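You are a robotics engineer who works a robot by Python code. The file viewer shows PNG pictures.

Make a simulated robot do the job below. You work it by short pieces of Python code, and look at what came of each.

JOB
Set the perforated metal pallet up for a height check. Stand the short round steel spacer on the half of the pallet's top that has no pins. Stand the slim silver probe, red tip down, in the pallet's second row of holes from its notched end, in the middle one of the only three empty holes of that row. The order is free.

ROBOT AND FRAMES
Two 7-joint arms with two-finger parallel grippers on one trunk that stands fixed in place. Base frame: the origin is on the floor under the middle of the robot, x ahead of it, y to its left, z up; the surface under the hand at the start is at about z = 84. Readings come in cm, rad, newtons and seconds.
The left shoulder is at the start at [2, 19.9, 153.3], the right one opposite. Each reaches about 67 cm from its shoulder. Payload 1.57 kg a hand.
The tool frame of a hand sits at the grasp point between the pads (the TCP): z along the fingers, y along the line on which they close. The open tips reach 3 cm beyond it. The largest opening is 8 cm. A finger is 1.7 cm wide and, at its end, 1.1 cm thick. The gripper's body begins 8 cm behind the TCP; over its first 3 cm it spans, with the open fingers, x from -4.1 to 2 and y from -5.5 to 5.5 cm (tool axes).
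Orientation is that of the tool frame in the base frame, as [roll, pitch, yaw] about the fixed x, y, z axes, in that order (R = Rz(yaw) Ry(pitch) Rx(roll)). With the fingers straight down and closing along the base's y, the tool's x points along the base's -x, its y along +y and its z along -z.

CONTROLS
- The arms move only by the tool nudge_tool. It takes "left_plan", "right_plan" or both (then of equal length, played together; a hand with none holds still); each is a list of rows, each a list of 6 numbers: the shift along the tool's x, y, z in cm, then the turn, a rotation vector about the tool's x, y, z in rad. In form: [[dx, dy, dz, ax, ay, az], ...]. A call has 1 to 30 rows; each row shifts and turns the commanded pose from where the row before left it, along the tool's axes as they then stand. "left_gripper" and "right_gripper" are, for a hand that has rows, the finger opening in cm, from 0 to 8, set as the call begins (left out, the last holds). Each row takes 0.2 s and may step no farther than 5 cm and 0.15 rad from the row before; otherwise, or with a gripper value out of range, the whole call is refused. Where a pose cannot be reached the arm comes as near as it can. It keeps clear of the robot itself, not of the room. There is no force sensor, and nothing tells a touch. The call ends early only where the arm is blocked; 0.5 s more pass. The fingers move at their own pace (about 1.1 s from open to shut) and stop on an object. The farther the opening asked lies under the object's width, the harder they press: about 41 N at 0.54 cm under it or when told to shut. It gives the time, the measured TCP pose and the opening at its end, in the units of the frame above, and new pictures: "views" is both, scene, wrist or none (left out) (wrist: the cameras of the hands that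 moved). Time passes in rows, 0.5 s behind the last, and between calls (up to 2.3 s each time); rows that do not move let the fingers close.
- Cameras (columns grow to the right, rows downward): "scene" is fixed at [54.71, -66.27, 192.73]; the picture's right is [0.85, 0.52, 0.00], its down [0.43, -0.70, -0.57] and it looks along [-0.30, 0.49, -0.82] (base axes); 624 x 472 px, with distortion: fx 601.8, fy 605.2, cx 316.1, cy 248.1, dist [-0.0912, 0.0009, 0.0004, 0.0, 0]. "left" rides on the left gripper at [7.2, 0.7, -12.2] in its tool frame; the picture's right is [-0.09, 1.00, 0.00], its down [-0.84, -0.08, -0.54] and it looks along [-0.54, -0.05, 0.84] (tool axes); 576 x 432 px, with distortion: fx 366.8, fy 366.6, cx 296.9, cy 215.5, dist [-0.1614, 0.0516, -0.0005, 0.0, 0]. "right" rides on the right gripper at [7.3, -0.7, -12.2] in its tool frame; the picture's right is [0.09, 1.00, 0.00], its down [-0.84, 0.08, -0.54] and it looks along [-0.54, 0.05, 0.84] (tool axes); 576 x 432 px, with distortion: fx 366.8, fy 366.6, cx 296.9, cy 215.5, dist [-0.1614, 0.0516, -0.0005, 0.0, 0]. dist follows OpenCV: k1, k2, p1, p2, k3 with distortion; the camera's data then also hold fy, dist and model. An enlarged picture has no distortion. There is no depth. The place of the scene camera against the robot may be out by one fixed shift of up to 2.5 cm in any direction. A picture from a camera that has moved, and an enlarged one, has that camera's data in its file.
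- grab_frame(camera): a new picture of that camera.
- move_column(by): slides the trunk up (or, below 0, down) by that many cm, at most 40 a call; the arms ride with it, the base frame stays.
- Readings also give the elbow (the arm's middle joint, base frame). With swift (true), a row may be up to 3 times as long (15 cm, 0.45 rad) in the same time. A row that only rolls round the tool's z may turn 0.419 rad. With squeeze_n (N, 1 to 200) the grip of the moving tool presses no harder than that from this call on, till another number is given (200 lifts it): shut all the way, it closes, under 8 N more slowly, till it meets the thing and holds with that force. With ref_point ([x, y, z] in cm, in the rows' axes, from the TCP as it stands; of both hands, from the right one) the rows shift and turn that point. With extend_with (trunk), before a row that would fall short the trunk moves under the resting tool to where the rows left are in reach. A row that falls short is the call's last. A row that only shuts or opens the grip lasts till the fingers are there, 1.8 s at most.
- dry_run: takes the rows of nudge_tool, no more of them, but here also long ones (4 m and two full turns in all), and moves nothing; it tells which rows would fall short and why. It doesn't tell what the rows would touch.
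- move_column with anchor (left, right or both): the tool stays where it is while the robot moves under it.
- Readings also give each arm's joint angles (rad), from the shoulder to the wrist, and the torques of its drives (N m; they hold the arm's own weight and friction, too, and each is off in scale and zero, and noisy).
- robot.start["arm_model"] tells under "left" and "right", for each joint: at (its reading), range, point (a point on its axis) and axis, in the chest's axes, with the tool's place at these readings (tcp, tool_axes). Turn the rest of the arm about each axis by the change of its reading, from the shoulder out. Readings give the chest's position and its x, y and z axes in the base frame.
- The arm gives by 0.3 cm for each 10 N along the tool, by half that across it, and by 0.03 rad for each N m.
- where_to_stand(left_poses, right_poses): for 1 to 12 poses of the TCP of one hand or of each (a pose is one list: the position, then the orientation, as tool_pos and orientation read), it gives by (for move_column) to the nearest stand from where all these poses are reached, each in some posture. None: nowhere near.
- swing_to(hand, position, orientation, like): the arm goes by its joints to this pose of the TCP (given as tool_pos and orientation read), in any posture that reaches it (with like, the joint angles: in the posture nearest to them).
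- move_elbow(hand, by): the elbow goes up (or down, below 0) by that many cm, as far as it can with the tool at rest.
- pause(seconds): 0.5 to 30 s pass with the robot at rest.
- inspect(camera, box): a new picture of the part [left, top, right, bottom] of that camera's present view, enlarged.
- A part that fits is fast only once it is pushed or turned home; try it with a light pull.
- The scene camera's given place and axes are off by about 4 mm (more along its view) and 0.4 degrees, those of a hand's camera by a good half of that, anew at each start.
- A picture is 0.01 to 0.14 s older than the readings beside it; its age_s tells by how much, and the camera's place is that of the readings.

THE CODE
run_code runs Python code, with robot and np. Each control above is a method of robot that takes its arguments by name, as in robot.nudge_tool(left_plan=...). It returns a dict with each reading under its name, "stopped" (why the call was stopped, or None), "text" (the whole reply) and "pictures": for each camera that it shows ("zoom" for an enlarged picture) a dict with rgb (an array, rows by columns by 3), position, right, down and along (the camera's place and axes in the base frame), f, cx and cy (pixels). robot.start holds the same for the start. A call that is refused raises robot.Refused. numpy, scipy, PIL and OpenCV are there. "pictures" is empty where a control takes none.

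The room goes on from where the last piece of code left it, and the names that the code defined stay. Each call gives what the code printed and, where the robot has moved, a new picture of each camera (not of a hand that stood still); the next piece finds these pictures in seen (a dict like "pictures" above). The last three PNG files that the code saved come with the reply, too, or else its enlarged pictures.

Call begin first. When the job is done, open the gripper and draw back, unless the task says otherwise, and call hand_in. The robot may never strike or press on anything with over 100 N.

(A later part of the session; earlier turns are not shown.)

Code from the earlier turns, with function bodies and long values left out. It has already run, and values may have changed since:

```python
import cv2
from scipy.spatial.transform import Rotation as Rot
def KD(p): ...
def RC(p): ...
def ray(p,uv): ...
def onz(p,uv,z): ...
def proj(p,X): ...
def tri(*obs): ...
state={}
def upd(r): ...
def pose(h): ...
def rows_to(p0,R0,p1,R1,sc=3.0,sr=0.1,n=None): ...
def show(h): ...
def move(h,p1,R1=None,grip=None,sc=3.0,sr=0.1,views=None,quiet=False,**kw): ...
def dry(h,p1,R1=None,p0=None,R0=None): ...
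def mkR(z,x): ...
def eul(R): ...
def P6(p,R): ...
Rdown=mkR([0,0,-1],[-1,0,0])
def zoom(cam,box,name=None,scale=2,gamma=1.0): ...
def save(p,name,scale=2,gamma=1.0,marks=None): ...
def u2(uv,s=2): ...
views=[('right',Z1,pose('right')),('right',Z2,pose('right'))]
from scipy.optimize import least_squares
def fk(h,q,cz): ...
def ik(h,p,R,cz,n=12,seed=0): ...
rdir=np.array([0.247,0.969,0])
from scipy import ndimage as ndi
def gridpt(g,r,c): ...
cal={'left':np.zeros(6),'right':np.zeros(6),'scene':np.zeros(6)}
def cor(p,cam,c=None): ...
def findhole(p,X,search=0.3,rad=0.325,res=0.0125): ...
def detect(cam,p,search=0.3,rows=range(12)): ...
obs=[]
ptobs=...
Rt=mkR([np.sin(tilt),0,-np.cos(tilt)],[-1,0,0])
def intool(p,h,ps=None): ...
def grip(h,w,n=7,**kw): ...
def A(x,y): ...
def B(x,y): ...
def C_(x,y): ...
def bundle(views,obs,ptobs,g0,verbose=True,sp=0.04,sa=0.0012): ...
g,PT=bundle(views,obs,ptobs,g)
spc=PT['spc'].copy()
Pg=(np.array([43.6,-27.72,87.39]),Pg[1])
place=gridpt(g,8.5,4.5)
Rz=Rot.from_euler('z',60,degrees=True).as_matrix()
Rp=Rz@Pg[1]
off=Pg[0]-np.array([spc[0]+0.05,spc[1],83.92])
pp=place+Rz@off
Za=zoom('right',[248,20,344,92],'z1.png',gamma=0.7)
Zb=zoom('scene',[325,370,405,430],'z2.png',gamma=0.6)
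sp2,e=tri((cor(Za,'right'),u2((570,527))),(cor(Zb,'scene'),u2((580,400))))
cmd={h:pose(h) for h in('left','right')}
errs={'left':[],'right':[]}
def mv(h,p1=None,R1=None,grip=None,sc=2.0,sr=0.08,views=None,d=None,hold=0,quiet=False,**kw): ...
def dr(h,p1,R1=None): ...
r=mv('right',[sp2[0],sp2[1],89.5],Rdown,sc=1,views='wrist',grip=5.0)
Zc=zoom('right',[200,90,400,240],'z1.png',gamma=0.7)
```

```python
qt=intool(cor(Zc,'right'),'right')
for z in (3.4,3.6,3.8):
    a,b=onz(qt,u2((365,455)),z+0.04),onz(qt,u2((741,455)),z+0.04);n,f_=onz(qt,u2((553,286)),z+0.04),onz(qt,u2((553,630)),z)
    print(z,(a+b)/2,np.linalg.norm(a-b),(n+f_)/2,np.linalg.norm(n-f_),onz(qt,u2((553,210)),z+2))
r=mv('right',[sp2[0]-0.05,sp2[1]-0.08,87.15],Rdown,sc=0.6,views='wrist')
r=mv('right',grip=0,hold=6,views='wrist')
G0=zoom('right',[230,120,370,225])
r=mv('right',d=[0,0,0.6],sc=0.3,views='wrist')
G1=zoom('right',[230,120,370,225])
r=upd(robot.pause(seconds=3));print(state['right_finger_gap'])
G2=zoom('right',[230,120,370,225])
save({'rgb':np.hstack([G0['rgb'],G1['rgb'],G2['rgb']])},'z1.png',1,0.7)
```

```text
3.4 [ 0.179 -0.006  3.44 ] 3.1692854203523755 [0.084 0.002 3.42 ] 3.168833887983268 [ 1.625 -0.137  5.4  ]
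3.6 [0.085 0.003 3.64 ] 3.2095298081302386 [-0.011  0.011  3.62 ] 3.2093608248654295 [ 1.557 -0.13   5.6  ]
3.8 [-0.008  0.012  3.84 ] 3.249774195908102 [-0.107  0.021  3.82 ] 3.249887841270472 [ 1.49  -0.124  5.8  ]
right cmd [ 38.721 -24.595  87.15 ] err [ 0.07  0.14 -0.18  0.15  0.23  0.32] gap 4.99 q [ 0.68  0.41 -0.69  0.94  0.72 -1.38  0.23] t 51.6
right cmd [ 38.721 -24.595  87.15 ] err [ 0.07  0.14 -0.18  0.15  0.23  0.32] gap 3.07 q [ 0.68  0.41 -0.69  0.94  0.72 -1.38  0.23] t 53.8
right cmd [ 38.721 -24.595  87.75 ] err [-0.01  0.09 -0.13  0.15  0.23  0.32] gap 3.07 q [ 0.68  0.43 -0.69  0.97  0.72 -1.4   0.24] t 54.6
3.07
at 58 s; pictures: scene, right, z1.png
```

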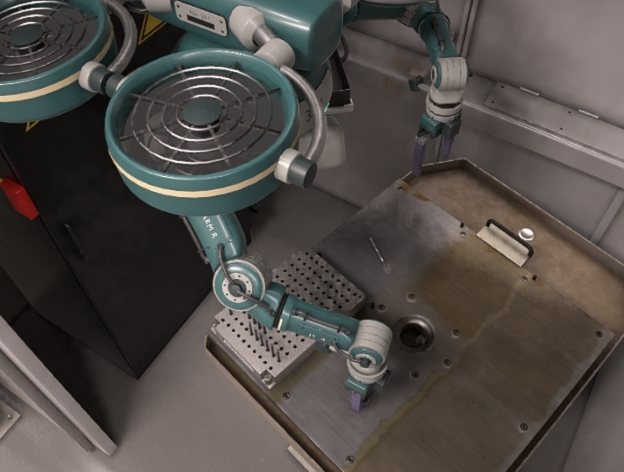

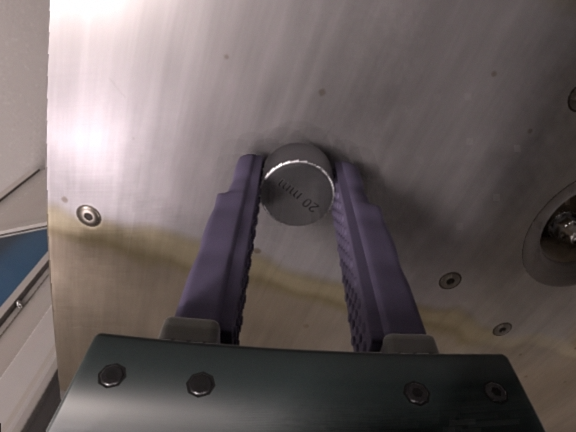

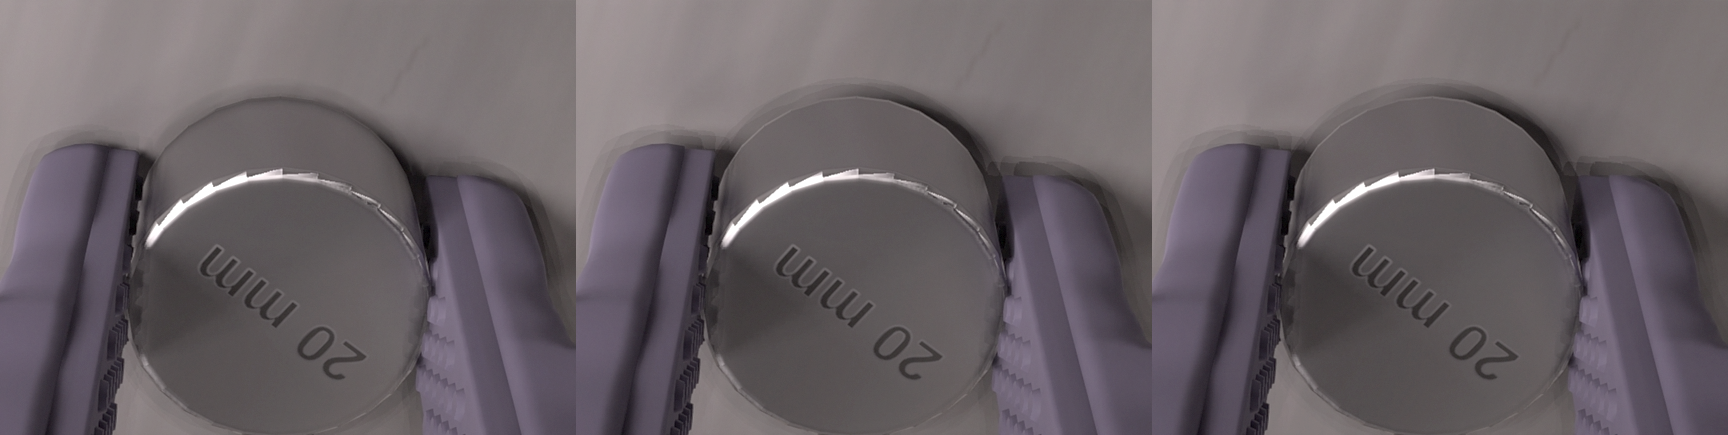

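```python
def strip(ps,name,gamma=0.7,scale=1): save({'rgb':np.hstack([p['rgb'] for p in ps])},name,scale,gamma)
r=mv('right',[34,-18,88.3],sc=0.8)
G3=zoom('right',[230,120,370,225])
Rq=Rot.from_euler('z',25,degrees=True).as_matrix()@Rdown
r=mv('right',[33,-16,88.3],Rq,sc=0.8,sr=0.05)
G4=zoom('right',[230,120,370,225])
strip([G2,G3,G4],'z1.png')
dr('right',[33,-16,92.3])
dry('right',[place[0],place[1],92.0],Rq,np.array([33,-16,92.3]),Rq) if False else None
```

```text
right cmd [ 34.  -18.   88.3] err [-0.19  0.05 -0.23  0.15  0.23  0.32] gap 3.07 q [ 0.5   0.43 -0.73  1.4   0.64 -1.55  0.55] t 60.3
right cmd [ 33.  -16.   88.3] err [-0.09  0.05  0.    0.02 -0.12  0.13] gap 3.07 q [ 0.52  0.44 -0.84  1.46  0.67 -1.54  0.23] t 62.6
every row is in reach
at 63 s; pictures: scene, right, z1.png
```

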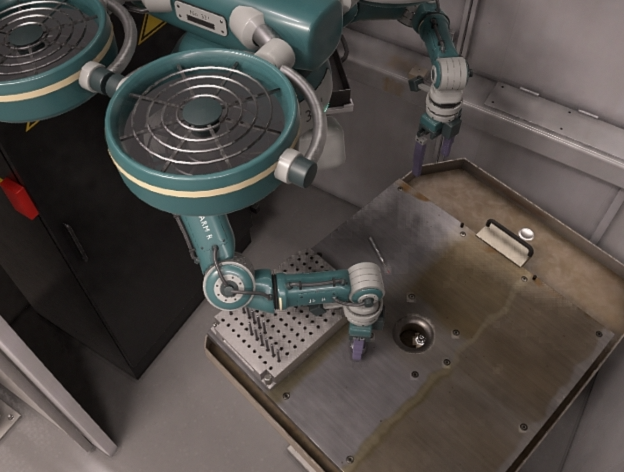

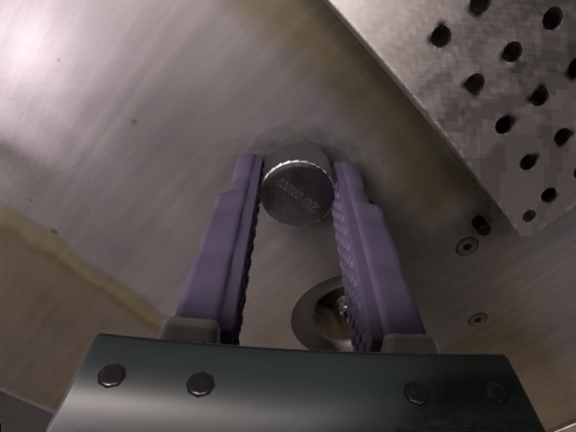

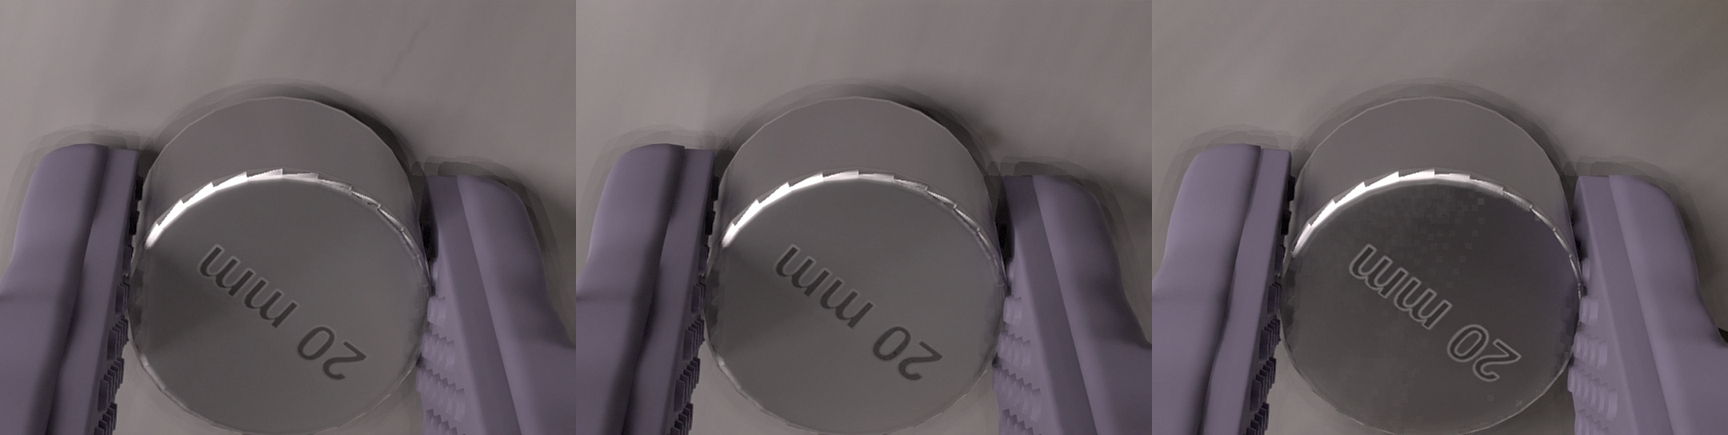

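```python
r=upd(robot.move_column(by=5,anchor='both'));print(r['stopped']);show('right')
r=mv('right',[33,-16,92.2],sc=0.7)
r=upd(robot.move_column(by=5,anchor='both'));print(r['stopped']);show('right')
G5=zoom('right',[230,120,370,225]);strip([G2,G5],'z1.png')
dr('right',[place[0],place[1],92.2])
dr('right',[place[0],place[1],91.0])
```

```text
None
right pos [ 33.13 -15.97  88.29] ori [-3.141  0.002 -2.703] gap 3.07 q [ 0.518  0.38  -0.897  1.236  0.646 -1.354  0.175] elbow [15.13, -26.81, 116.07] chest z 135.11
right cmd [ 33.  -16.   92.2] err [ 0.07 -0.06 -0.02  0.02 -0.12  0.13] gap 3.07 q [ 0.53  0.44 -0.87  1.43  0.68 -1.51  0.23] t 65.7
None
right pos [ 32.97 -15.94  92.06] ori [-3.141  0.002 -2.703] gap 3.07 q [ 0.518  0.36  -0.908  1.169  0.642 -1.307  0.159] elbow [15.21, -26.28, 121.0] chest z 140.19
every row is in reach
every row is in reach
at 67 s; pictures: scene, right, z1.png
```

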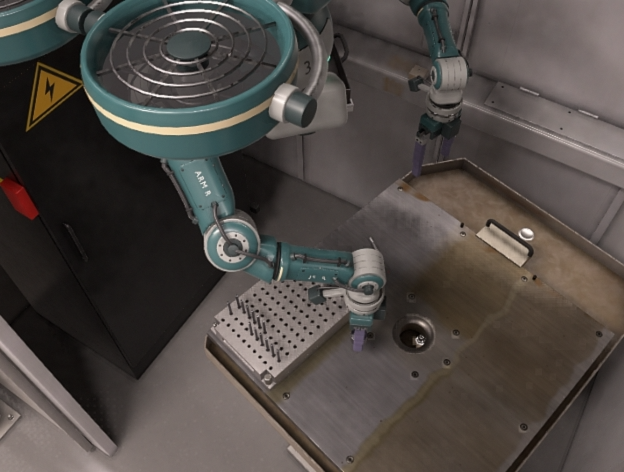

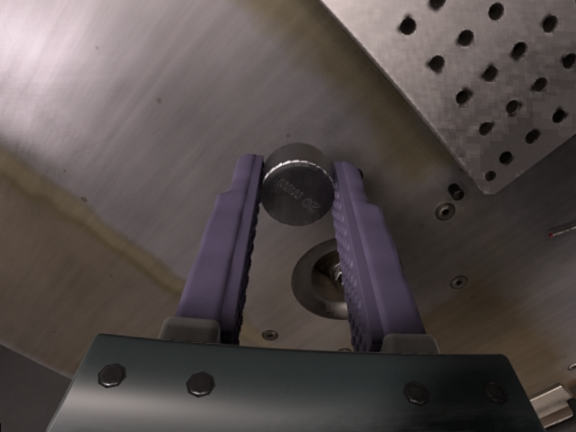

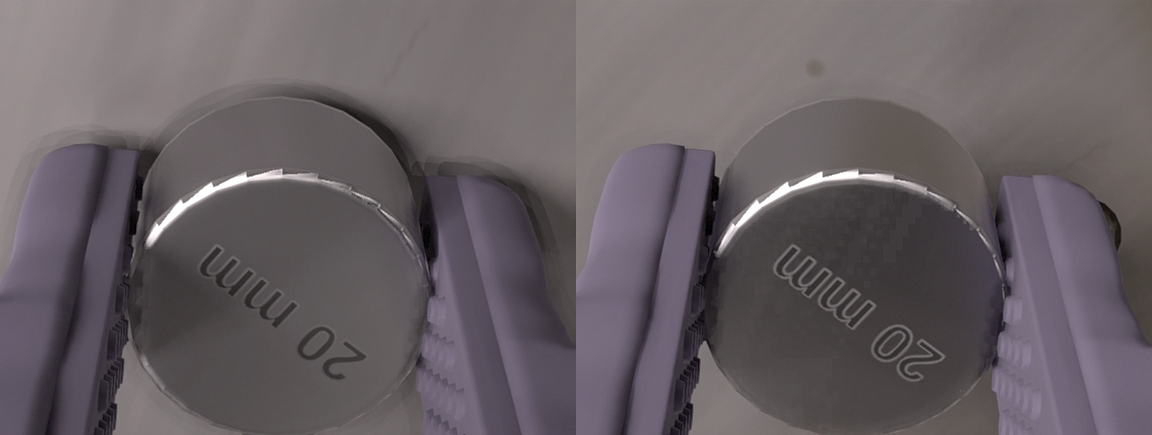

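```python
r=mv('right',[place[0],place[1],92.2],sc=0.9)
Zd=zoom('right',[100,0,500,300],'z1.png',gamma=0.8)
def campose(cam,p,search=0.35,rows=range(12),verbose=True):
    o=detect(cam,p,search,rows)
    X=np.array([gridpt(g,*k) for k in o]);U=np.array([h[0] for h in o.values()])
    def f(x): return np.r_[(proj(cor(p,cam,cal[cam]+x),X).reshape(-1,2)-U).ravel()/0.3,x[:3]/0.2,x[3:]/0.003]
    s=least_squares(f,np.zeros(6),loss='soft_l1',x_scale='jac')
    if verbose:print(cam,len(o),'holes; rms',np.sqrt((s.fun[:-6]**2).mean())*0.3,'corr',RC(p)@s.x[:3],np.degrees(RC(p)@s.x[3:]))
    return cor(p,cam,cal[cam]+s.x),s.x,o
q,x,o=campose('right',Zd)
views.append(('right',Zd,pose('right')));obs.append(o)
def truepose(h,p,q):
    # tool pose from the grid-fitted camera
    P,R=pose(h);c=cor(p,h);dR=RC(q)@RC(c).T
    return np.array(q['position'])+dR@(P-np.array(c['position'])),dR@R
tp=truepose('right',Zd,q);print(tp[0],np.degrees(Rot.from_matrix(tp[1]@cmd['right'][1].T).as_rotvec()))
G6=zoom('right',[230,120,370,225]);strip([G2,G6],'z2.png')
```

```text
right cmd [ 18.873 -10.418  92.2  ] err [ 0.02 -0.01 -0.01  0.02 -0.12  0.13] gap 3.07 q [ 0.14  0.45 -1.03  1.78  0.36 -1.46  0.58] t 71.0
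right 45 holes; rms 0.23148337454523293 corr [-0.017  0.051  0.002] [ 0.126  0.084 -0.13 ]
[ 18.864 -10.368  92.192] [ 0.144 -0.034 -0.001]
at 71 s; pictures: scene, right, z1.png, z2.png
```

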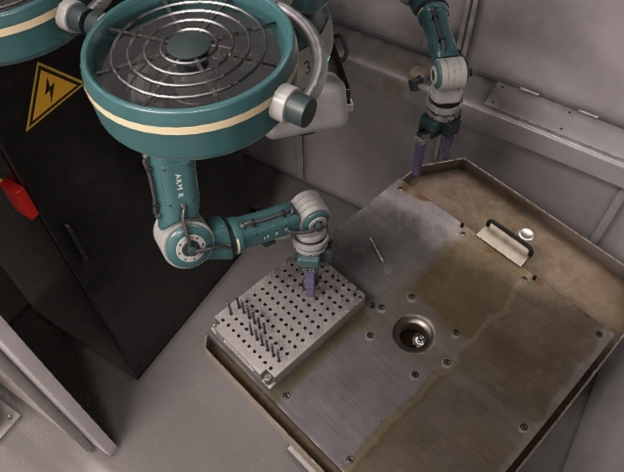

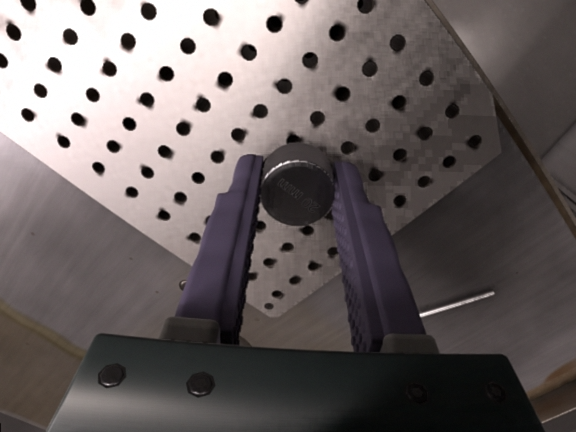

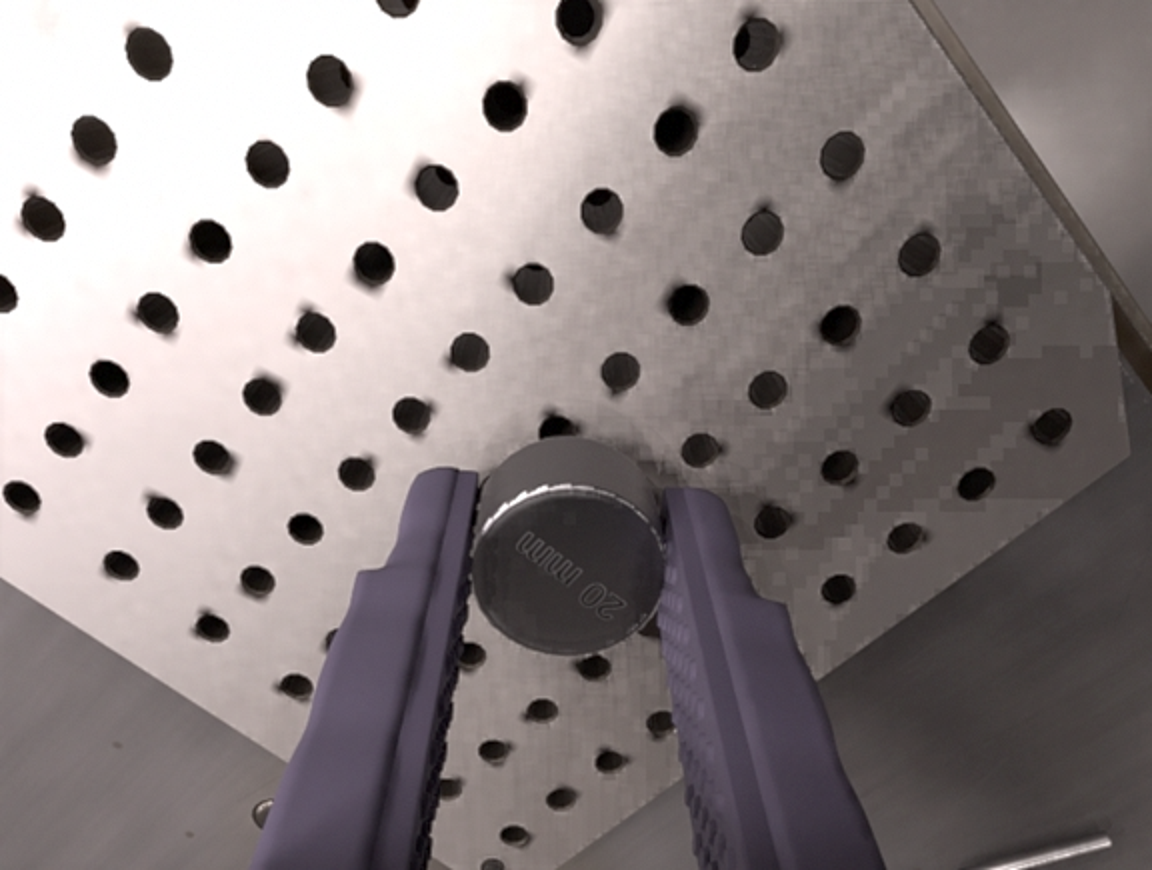

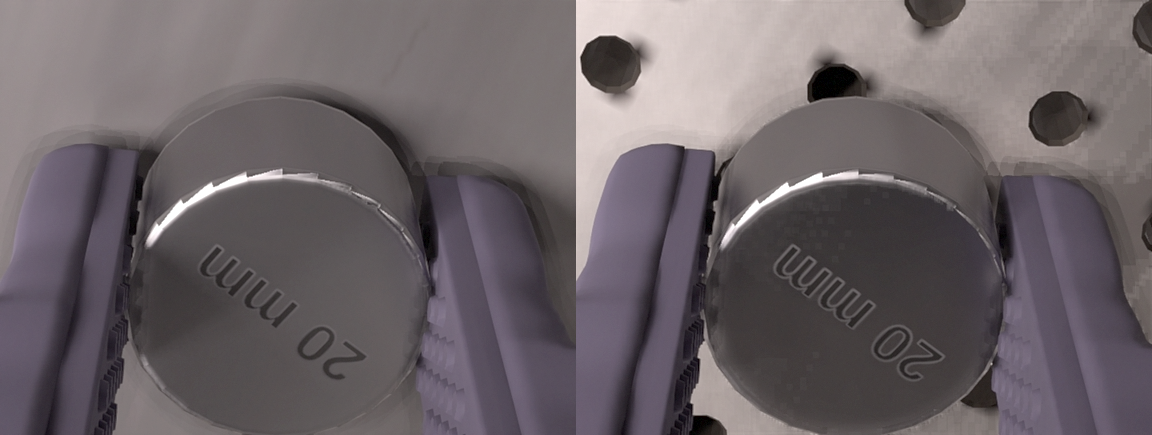

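```python
print(state['right_joint torques'])
for z in (91.4,91.2,91.05,90.92):
    r=mv('right',[place[0],place[1],z],sc=0.3);print(state['right_joint torques'])
    Zd=zoom('right',[100,0,500,300]);q,x,o=campose('right',Zd,verbose=False);print('  true',truepose('right',Zd,q)[0])
G7=zoom('right',[230,120,370,225]);strip([G6,G7],'z2.png')
Zb=zoom('scene',[275,265,350,321],'z1.png',gamma=0.7)
```

```text
[3.89, -0.52, 1.94, 4.19, 0.1, -0.14, -0.03]
right cmd [ 18.873 -10.418  91.4  ] err [-0.01  0.03 -0.09 -0.03 -0.01  0.13] gap 3.07 q [ 0.14  0.44 -1.03  1.73  0.35 -1.42  0.57] t 71.9
[3.56, -0.37, 1.75, 4.64, 0.01, 0.01, 0.02]
  true [ 18.795 -10.301  91.433]
right cmd [ 18.873 -10.418  91.2  ] err [-0.07 -0.16  0.02  0.02 -0.12  0.13] gap 3.07 q [ 0.14  0.44 -1.03  1.72  0.35 -1.42  0.56] t 72.4
[3.21, -0.51, 1.75, 4.39, -0.01, 0.05, 0.01]
  true [ 18.72  -10.528  91.247]
right cmd [ 18.873 -10.418  91.05 ] err [ 0.01  0.04 -0.15  0.08 -0.09  0.13] gap 3.07 q [ 0.14  0.44 -1.03  1.71  0.35 -1.41  0.56] t 73.0
[2.94, 0.69, 1.8, 4.68, 0.05, -0.2, 0.06]
  true [ 18.834 -10.332  90.878]
right cmd [ 18.873 -10.418  90.92 ] err [-0.    0.02 -0.02  0.03  0.01  0.13] gap 3.07 q [ 0.14  0.44 -1.03  1.71  0.35 -1.41  0.56] t 73.5
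[3.34, -0.05, 1.75, 3.09, 0.03, -0.12, -0.03]
  true [ 18.763 -10.333  90.896]
at 73 s; pictures: scene, right, z2.png, z1.png
```

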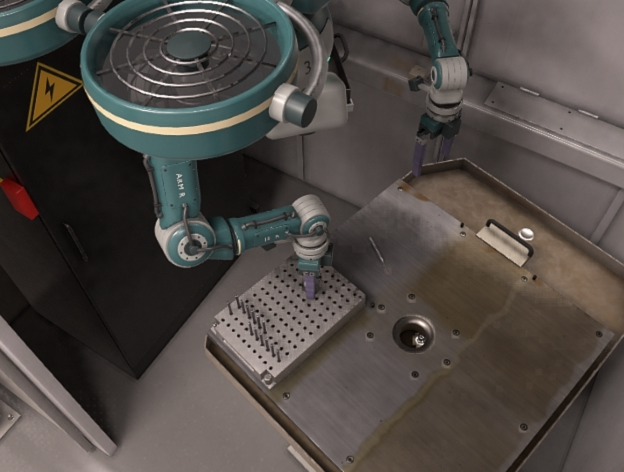

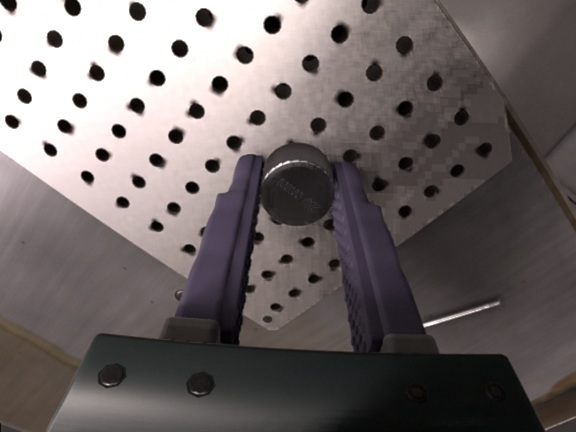

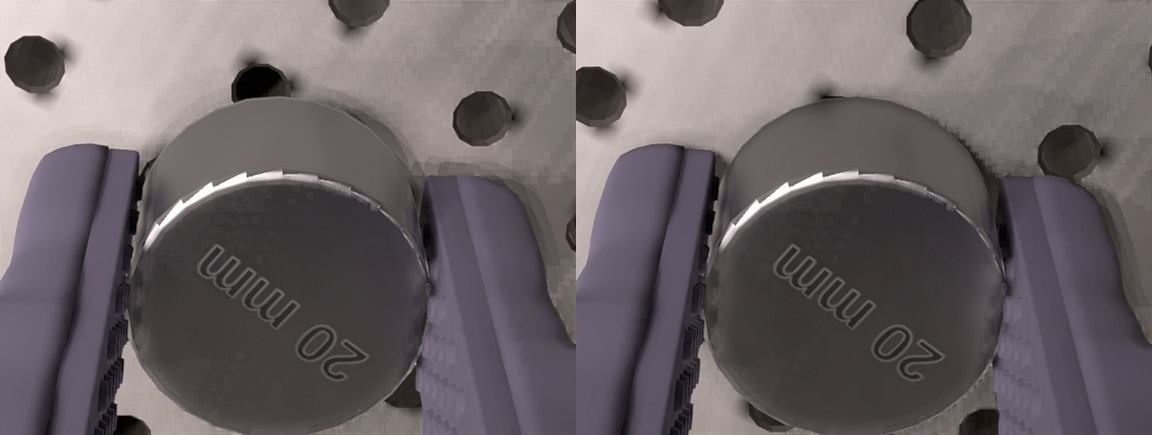

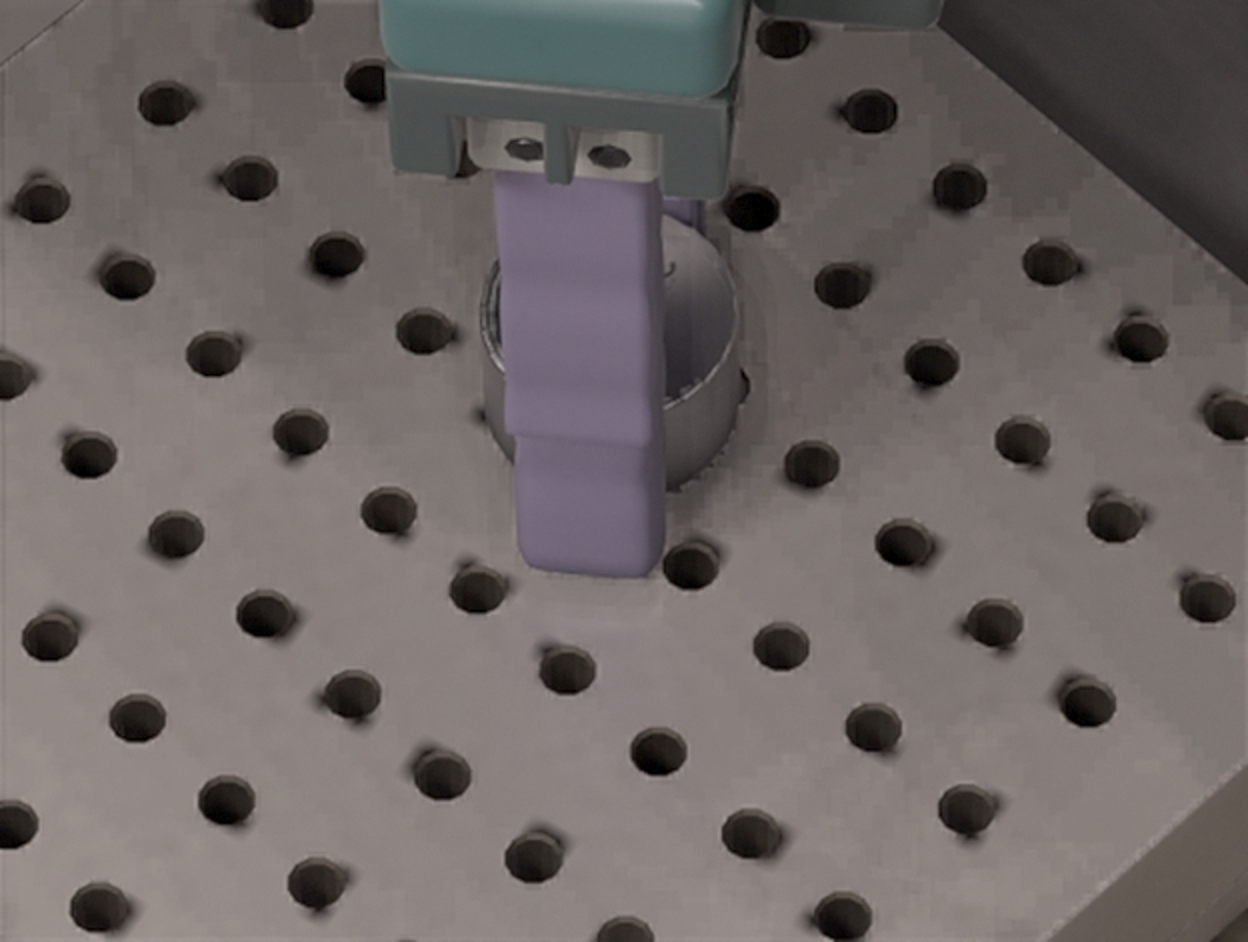

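```python
r=mv('right',grip=5.0,hold=4)
r=mv('right',d=[0,0,4],sc=1.0)
r=mv('right',[24,-18,101],sc=2.0,views='both')
Zb=zoom('scene',[275,265,350,321],'z1.png',gamma=0.7)
print(state['chest position'])
```

```text
right cmd [ 18.873 -10.418  90.92 ] err [0.03 0.24 0.15 0.08 0.04 0.7 ] gap 4.93 q [ 0.14  0.44 -1.04  1.71  0.35 -1.41  0.56] t 75.0
right cmd [ 18.873 -10.418  94.92 ] err [-0.02 -0.12  0.02 -0.03 -0.01  0.7 ] gap 4.93 q [ 0.15  0.48 -1.01  1.9   0.38 -1.57  0.59] t 76.3
right cmd [ 24. -18. 101.] err [ 0.01 -0.1  -0.08 -0.03 -0.01  0.7 ] gap 4.93 q [ 0.26  0.72 -0.79  2.03  0.69 -1.66  0.44] t 78.0
[-0.01, 0.0, 140.2]
at 78 s; pictures: scene, right, z1.png
```

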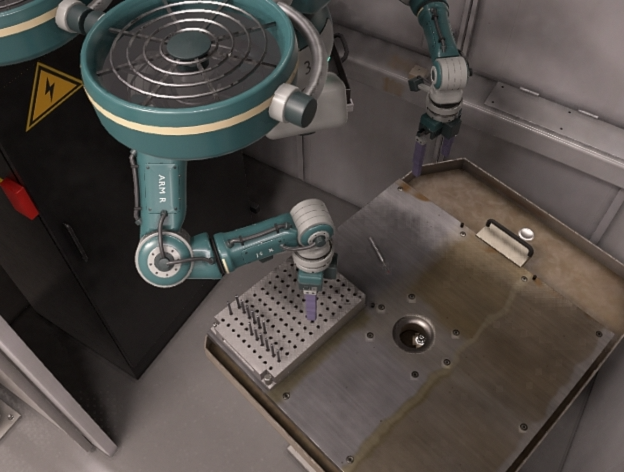

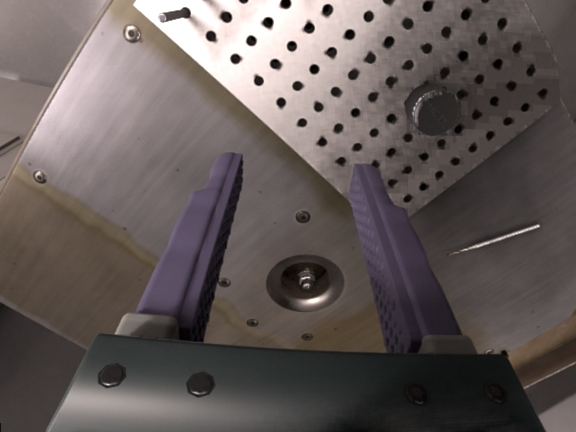

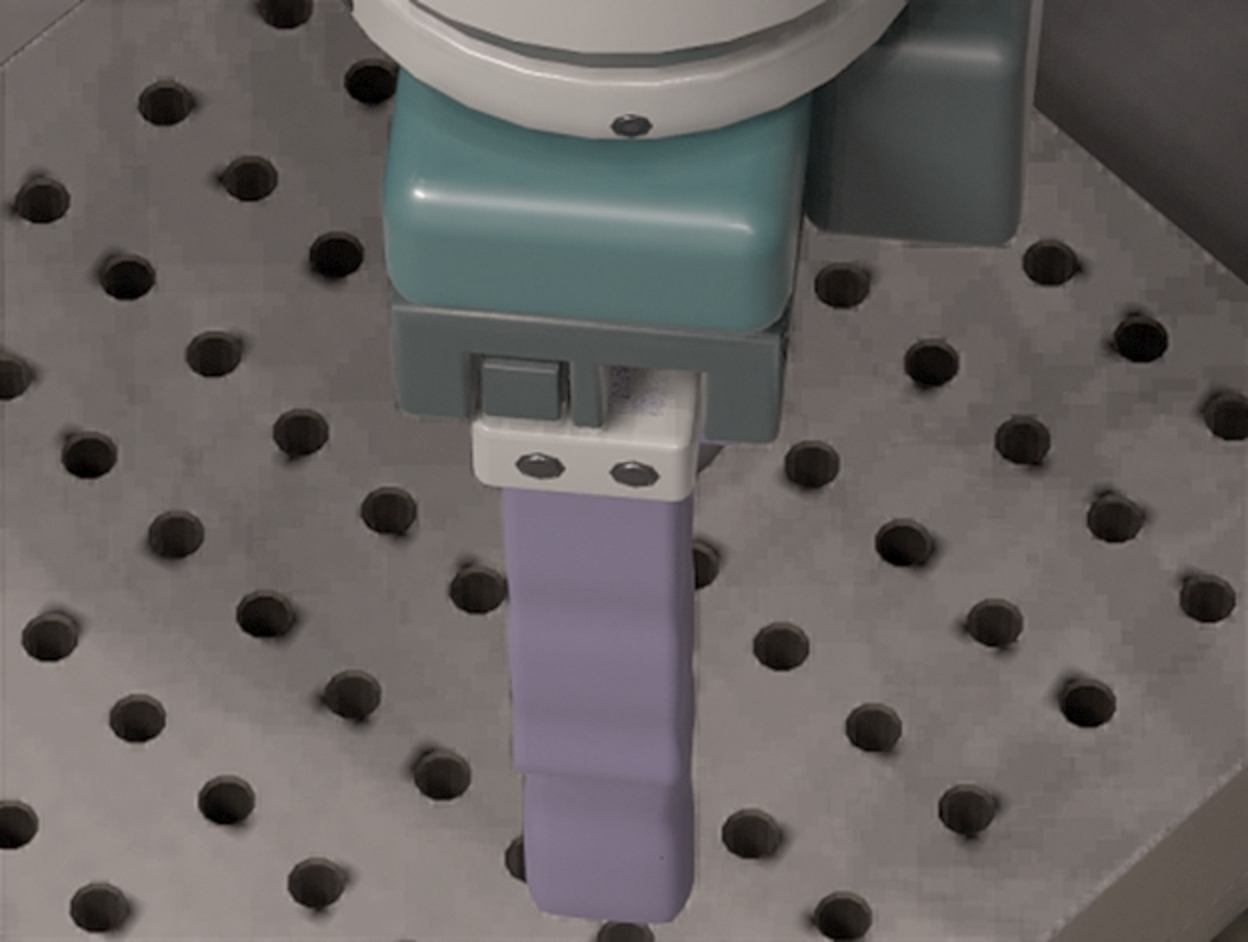

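```python
g,PT=bundle(views,obs,ptobs,g,verbose=False);print(g,PT)
t0=PT['tip']-PT['butt'];print(np.linalg.norm(t0));t0[2]=0;t0/=np.linalg.norm(t0)
RL0=mkR([0,0,-1],-t0);gl=PT['butt']+5.0*t0;print(gl,t0)
cmd['left']=pose('left')
dr('left',[gl[0],gl[1],87],RL0)
Hc=np.array([29,4,93.]);th=np.array([0.12,0.62,-0.775]);th/=np.linalg.norm(th)
RLh=mkR(np.array([0.25,-0.77,-0.6])-th*(np.array([0.25,-0.77,-0.6])@th),-th);print(RLh)
RRh=mkR(th,[-1,0,0])
for cz in (140,136):
    print('L',ik('left',Hc-2.75*RLh[:,2],RLh,cz,n=3)[:1]);print('R',ik('right',Hc-5.5*th,RRh,cz,n=3)[:1],ik('right',Hc-11*th,RRh,cz,n=3)[:1])
    Ri=mkR([0,0,-1],-rdir)
    print('ins',ik('right',g[:3]+[0,0,7],Ri,cz,n=3)[:1],ik('right',g[:3]+[0,0,17],Ri,cz,n=3)[:1])
dr('left',Hc-2.75*RLh[:,2],RLh)
dr('right',Hc-5.5*th,RRh)
```

```text
[ 11.154 -24.783  87.823  -0.247   1.596   2.108] {'tip': array([29.7  ,  3.885, 84.114]), 'butt': array([21.876,  9.848, 84.159]), 'neck': array([27.34 ,  5.686, 84.179]), 'spot': array([ 42.433, -28.078,  83.971]), 'spc': array([ 44.417, -27.777,  85.896])}
9.836859178040704
[25.853  6.817 84.159] [ 0.795 -0.606  0.   ]
every row is in reach
[[-0.12  -0.962  0.246]
 [-0.62  -0.121 -0.775]
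 [ 0.775 -0.246 -0.582]]
L [(0.85, array([ 0.04 ,  0.452, -0.567,  1.333,  1.538, -0.757,  1.293]))]
R [(0.81, array([ 0.301,  0.41 , -0.924,  1.564,  0.933, -0.884,  0.683]))] [(0.69, array([ 0.225,  0.542, -0.776,  1.826,  0.961, -1.04 ,  0.722]))]
ins [(0.35, array([-0.17 ,  1.14 , -0.946,  2.162,  0.448, -1.098, -0.234]))] []
L [(0.93, array([ 0.035,  0.583, -0.621,  1.581,  1.46 , -0.725,  1.55 ]))]
R [(0.76, array([ 0.304,  0.445, -0.871,  1.749,  0.894, -1.023,  0.799]))] [(0.54, array([ 0.3  ,  0.607, -0.797,  1.978,  0.983, -1.115,  0.869]))]
ins [(0.17, array([-0.234,  1.242, -0.836,  2.347,  0.503, -1.183, -0.2  ]))] []
every row is in reach
every row is in reach
at 78 s; pictures: scene
```

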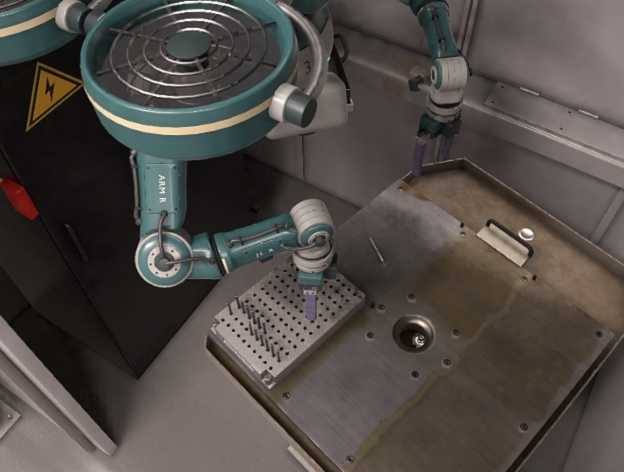

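```python
r=mv('left',[gl[0],gl[1],94],RL0,grip=2.5)
r=mv('left',[gl[0],gl[1],88.8],RL0,sc=1.0,views='wrist')
ZP4=zoom('left',[190,40,410,260],'z1.png');PL4=pose('left')
```

```text
left cmd [25.853  6.817 94.   ] err [-0.05  0.07  0.03  0.35  0.02  0.03] gap 2.48 q [ 0.68  0.36 -1.46  1.52  0.74 -1.33  0.57] t 80.4
left cmd [25.853  6.817 88.8  ] err [-0.13  0.08  0.14  0.19  0.    0.03] gap 2.48 q [ 0.61  0.26 -1.48  1.22  0.71 -1.14  0.47] t 82.1
at 82 s; pictures: scene, left, z1.png
```

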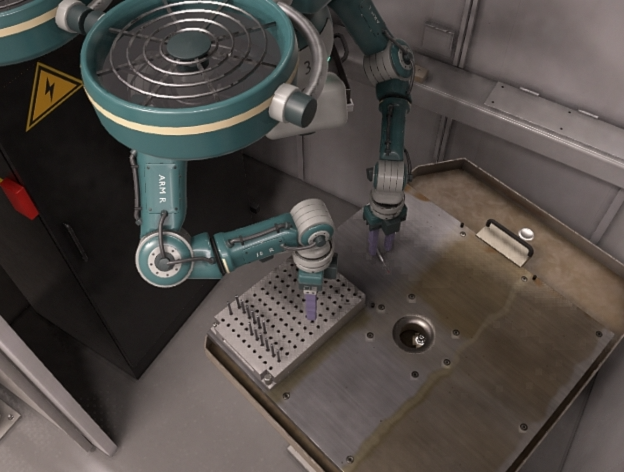

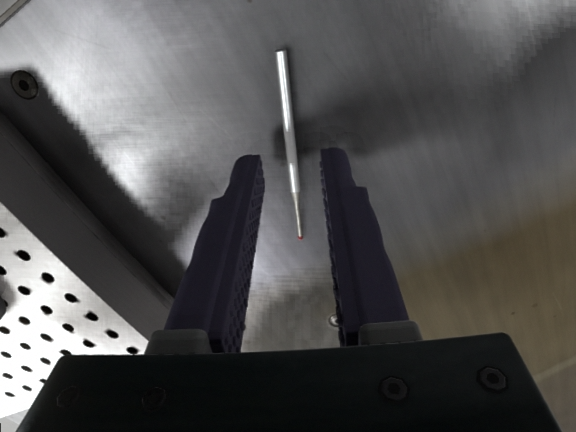

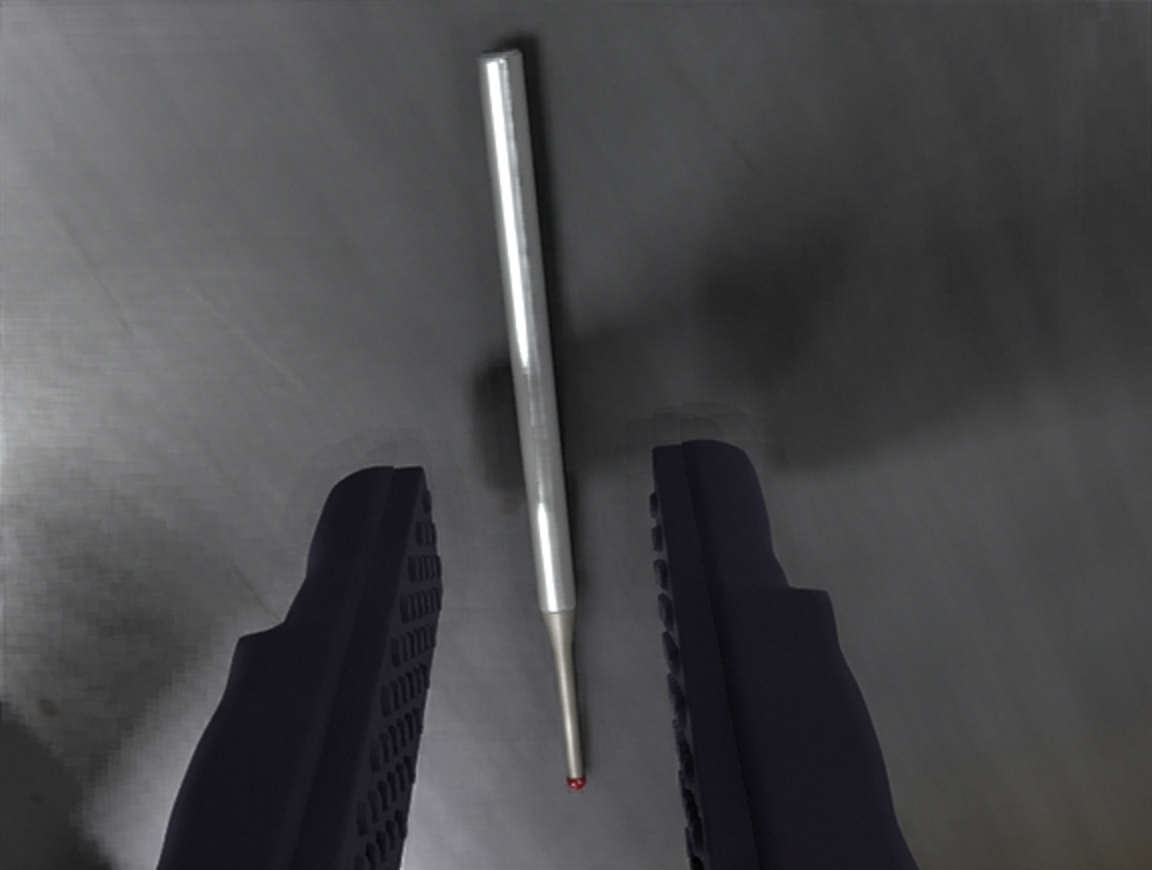

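```python
qt=intool(cor(ZP4,'left'),'left')
for z in (4.6,4.75,4.9):
    a,b=onz(qt,u2((499,56)),z),onz(qt,u2((576,783)),z);print(z,a,b,np.linalg.norm(a-b))
ptobs['tip'].append(('left',ZP4,u2((576,783))));ptobs['butt'].append(('left',ZP4,u2((499,56))))
print(state['left_joint torques'])
for z in (87.6,87.2,87.05,86.9):
    r=mv('left',[gl[0],gl[1],z],sc=0.4,grip=1.6);print(state['left_joint torques'],state['chest position'])
ZP5=zoom('left',[190,40,410,260],'z1.png')
c=proj(cor(robot.grab_frame(camera='right')['pictures']['right'],'right'),gl);print(c)
ZR=zoom('right',[c[0]-70,c[1]-50,min(576,c[0]+70),c[1]+55],'z2.png',gamma=0.7)
```

```text
4.6 [4.885 0.014 4.6  ] [-4.855  0.011  4.6  ] 9.739541327601232
4.75 [4.864 0.005 4.75 ] [-4.965  0.003  4.75 ] 9.829072860487608
4.9 [ 4.844 -0.003  4.9  ] [-5.074 -0.006  4.9  ] 9.918604393373984
[6.73, -0.47, 2.48, 2.48, -0.03, -0.12, 0.01]
left cmd [25.853  6.817 87.6  ] err [-0.12  0.02 -0.07  0.28 -0.07  0.03] gap 1.58 q [ 0.6   0.22 -1.48  1.13  0.71 -1.1   0.44] t 83.3
[6.51, -1.52, 2.45, 1.9, 0.11, 0.04, -0.07] [-0.01, 0.0, 140.2]
left cmd [25.853  6.817 87.2  ] err [-0.06 -0.05  0.02  0.19  0.    0.03] gap 1.58 q [ 0.6   0.21 -1.48  1.1   0.71 -1.08  0.43] t 83.8
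[5.99, -1.4, 2.45, 2.38, 0.05, 0.02, -0.04] [-0.01, 0.0, 140.2]
left cmd [25.853  6.817 87.05 ] err [-0.05  0.03  0.02  0.19  0.    0.03] gap 1.58 q [ 0.59  0.21 -1.48  1.1   0.71 -1.08  0.43] t 84.2
[5.92, -1.49, 2.2, 1.99, 0.01, 0.05, -0.04] [-0.01, 0.0, 140.2]
left cmd [25.853  6.817 86.9  ] err [0.01 0.03 0.03 0.19 0.   0.03] gap 1.58 q [ 0.59  0.2  -1.48  1.09  0.71 -1.07  0.42] t 84.7
[5.5, -1.07, 2.44, 1.65, 0.0, 0.2, -0.07] [-0.01, 0.01, 140.21]
[492.64  241.272]
at 85 s; pictures: scene, left, z1.png, z2.png
```

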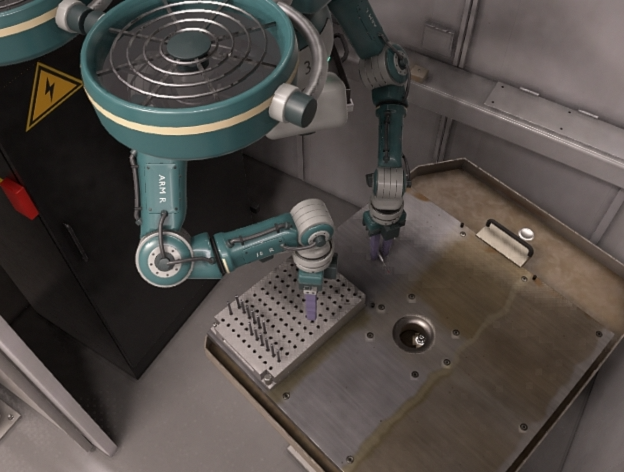

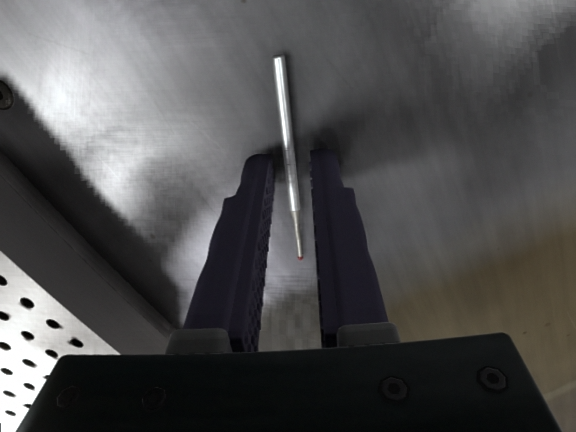

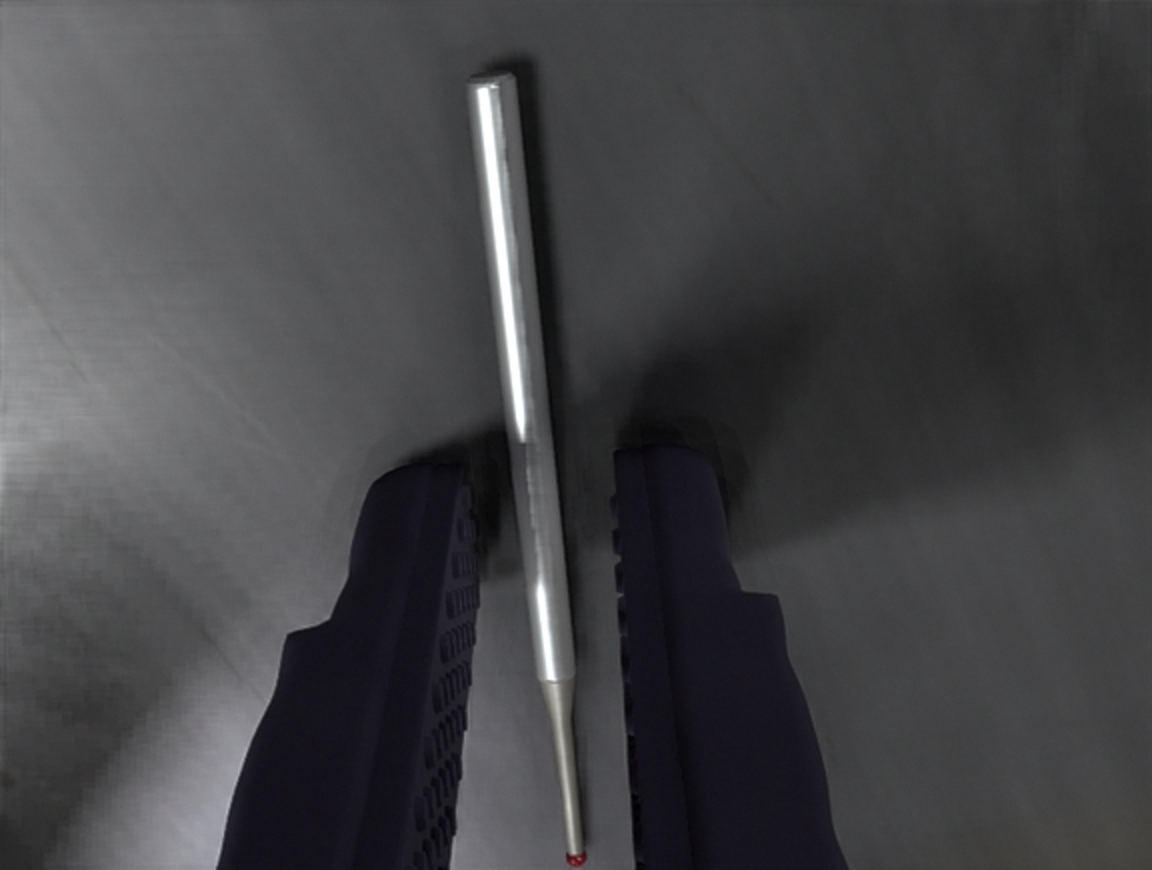

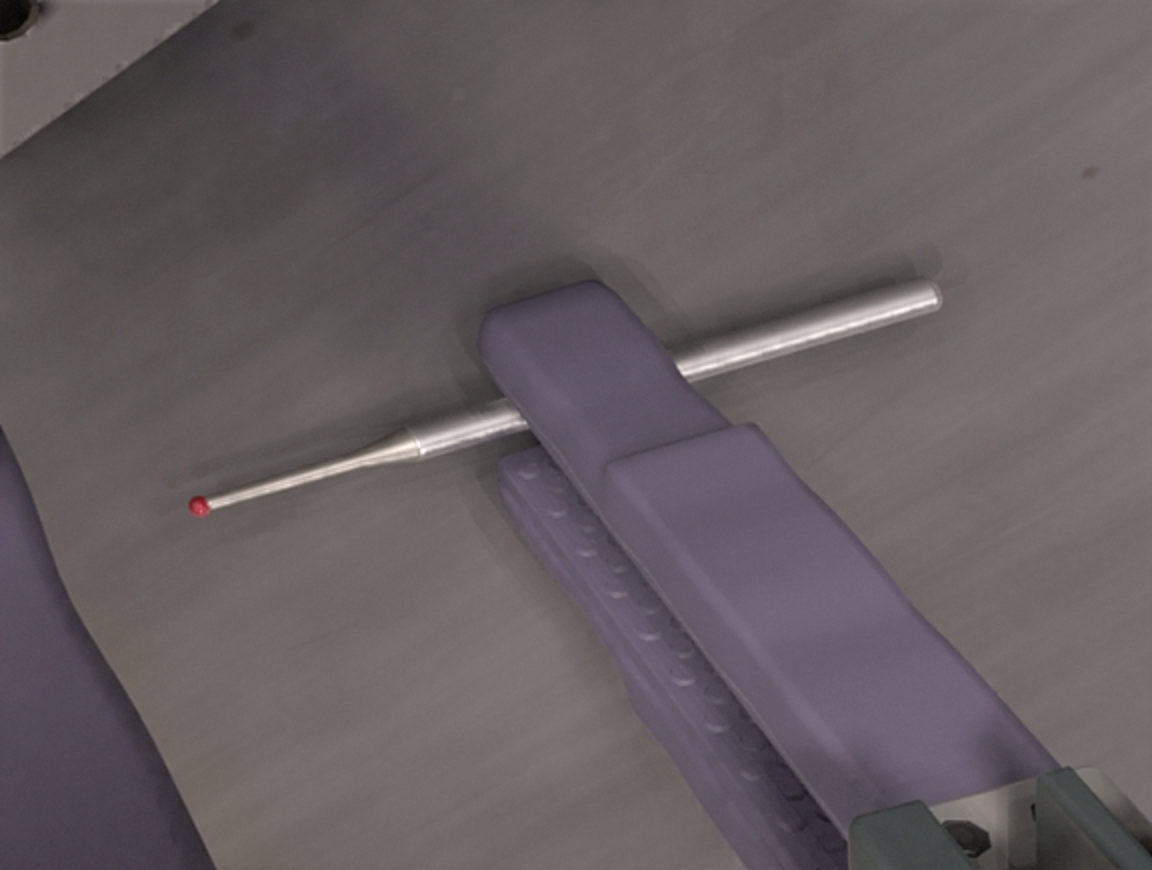

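```python
def redtip(p,near=None,rad=40):
    a=np.array(p['rgb']).astype(float);s=a[...,0]-(a[...,1]+a[...,2])/2
    m=(s>0.28*a[...,0]+8)
    if near is not None:
        yy,xx=np.mgrid[:m.shape[0],:m.shape[1]];m&=np.hypot(xx-near[0],yy-near[1])<rad
    l,n=ndi.label(ndi.binary_closing(m,iterations=2))
    if n==0:return None
    k=np.argmax(ndi.sum(m,l,range(1,n+1)))+1;ys,xs=np.nonzero(l==k)
    (cx,cy),r=cv2.minEnclosingCircle(np.c_[xs,ys].astype(np.float32));return np.array([cx,cy]),r+0.5
qt=intool(cor(ZP5,'left'),'left')
for z in (2.6,2.75,2.9):
    a,b=onz(qt,u2((490,79)),z),onz(qt,u2((576,859)),z);print(z,a,b,np.linalg.norm(a-b))
print(tri((cor(ZP5,'left'),u2((576,859))),(cor(ZR,'right'),u2((198,506)))),tri((cor(ZP5,'left'),u2((490,79))),(cor(ZR,'right'),u2((936,294)))))
Ta=zoom('left',[250,215,346,287]);print(redtip(Ta))
r=mv('left',[gl[0],gl[1],86.8],sc=0.4);print(state['left_joint torques'])
Tb=zoom('left',[250,215,346,287]);print(redtip(Tb))
```

```text
2.6 [ 4.976 -0.036  2.6  ] [-4.774 -0.024  2.6  ] 9.750150670356065
2.75 [ 4.954 -0.045  2.75 ] [-4.896 -0.033  2.75 ] 9.85061304758264
2.9 [ 4.932 -0.054  2.9  ] [-5.019 -0.042  2.9  ] 9.951075424809218
(array([29.716,  3.852, 84.133]), [0.037, 0.037]) (array([21.847,  9.824, 84.167]), [0.046, 0.046])
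(array([301.081, 253.405]), 16.759862899780273)
left cmd [25.853  6.817 86.8  ] err [ 0.02  0.03  0.13  0.05  0.03 -0.02] gap 1.59 q [ 0.59  0.2  -1.48  1.09  0.71 -1.07  0.42] t 85.1
[5.24, -0.65, 2.16, 1.14, -0.12, 0.36, -0.03]
(array([301.351, 255.117]), 16.681547164916992)
at 85 s; pictures: scene, 154_zoom.png, 156_zoom.png
```

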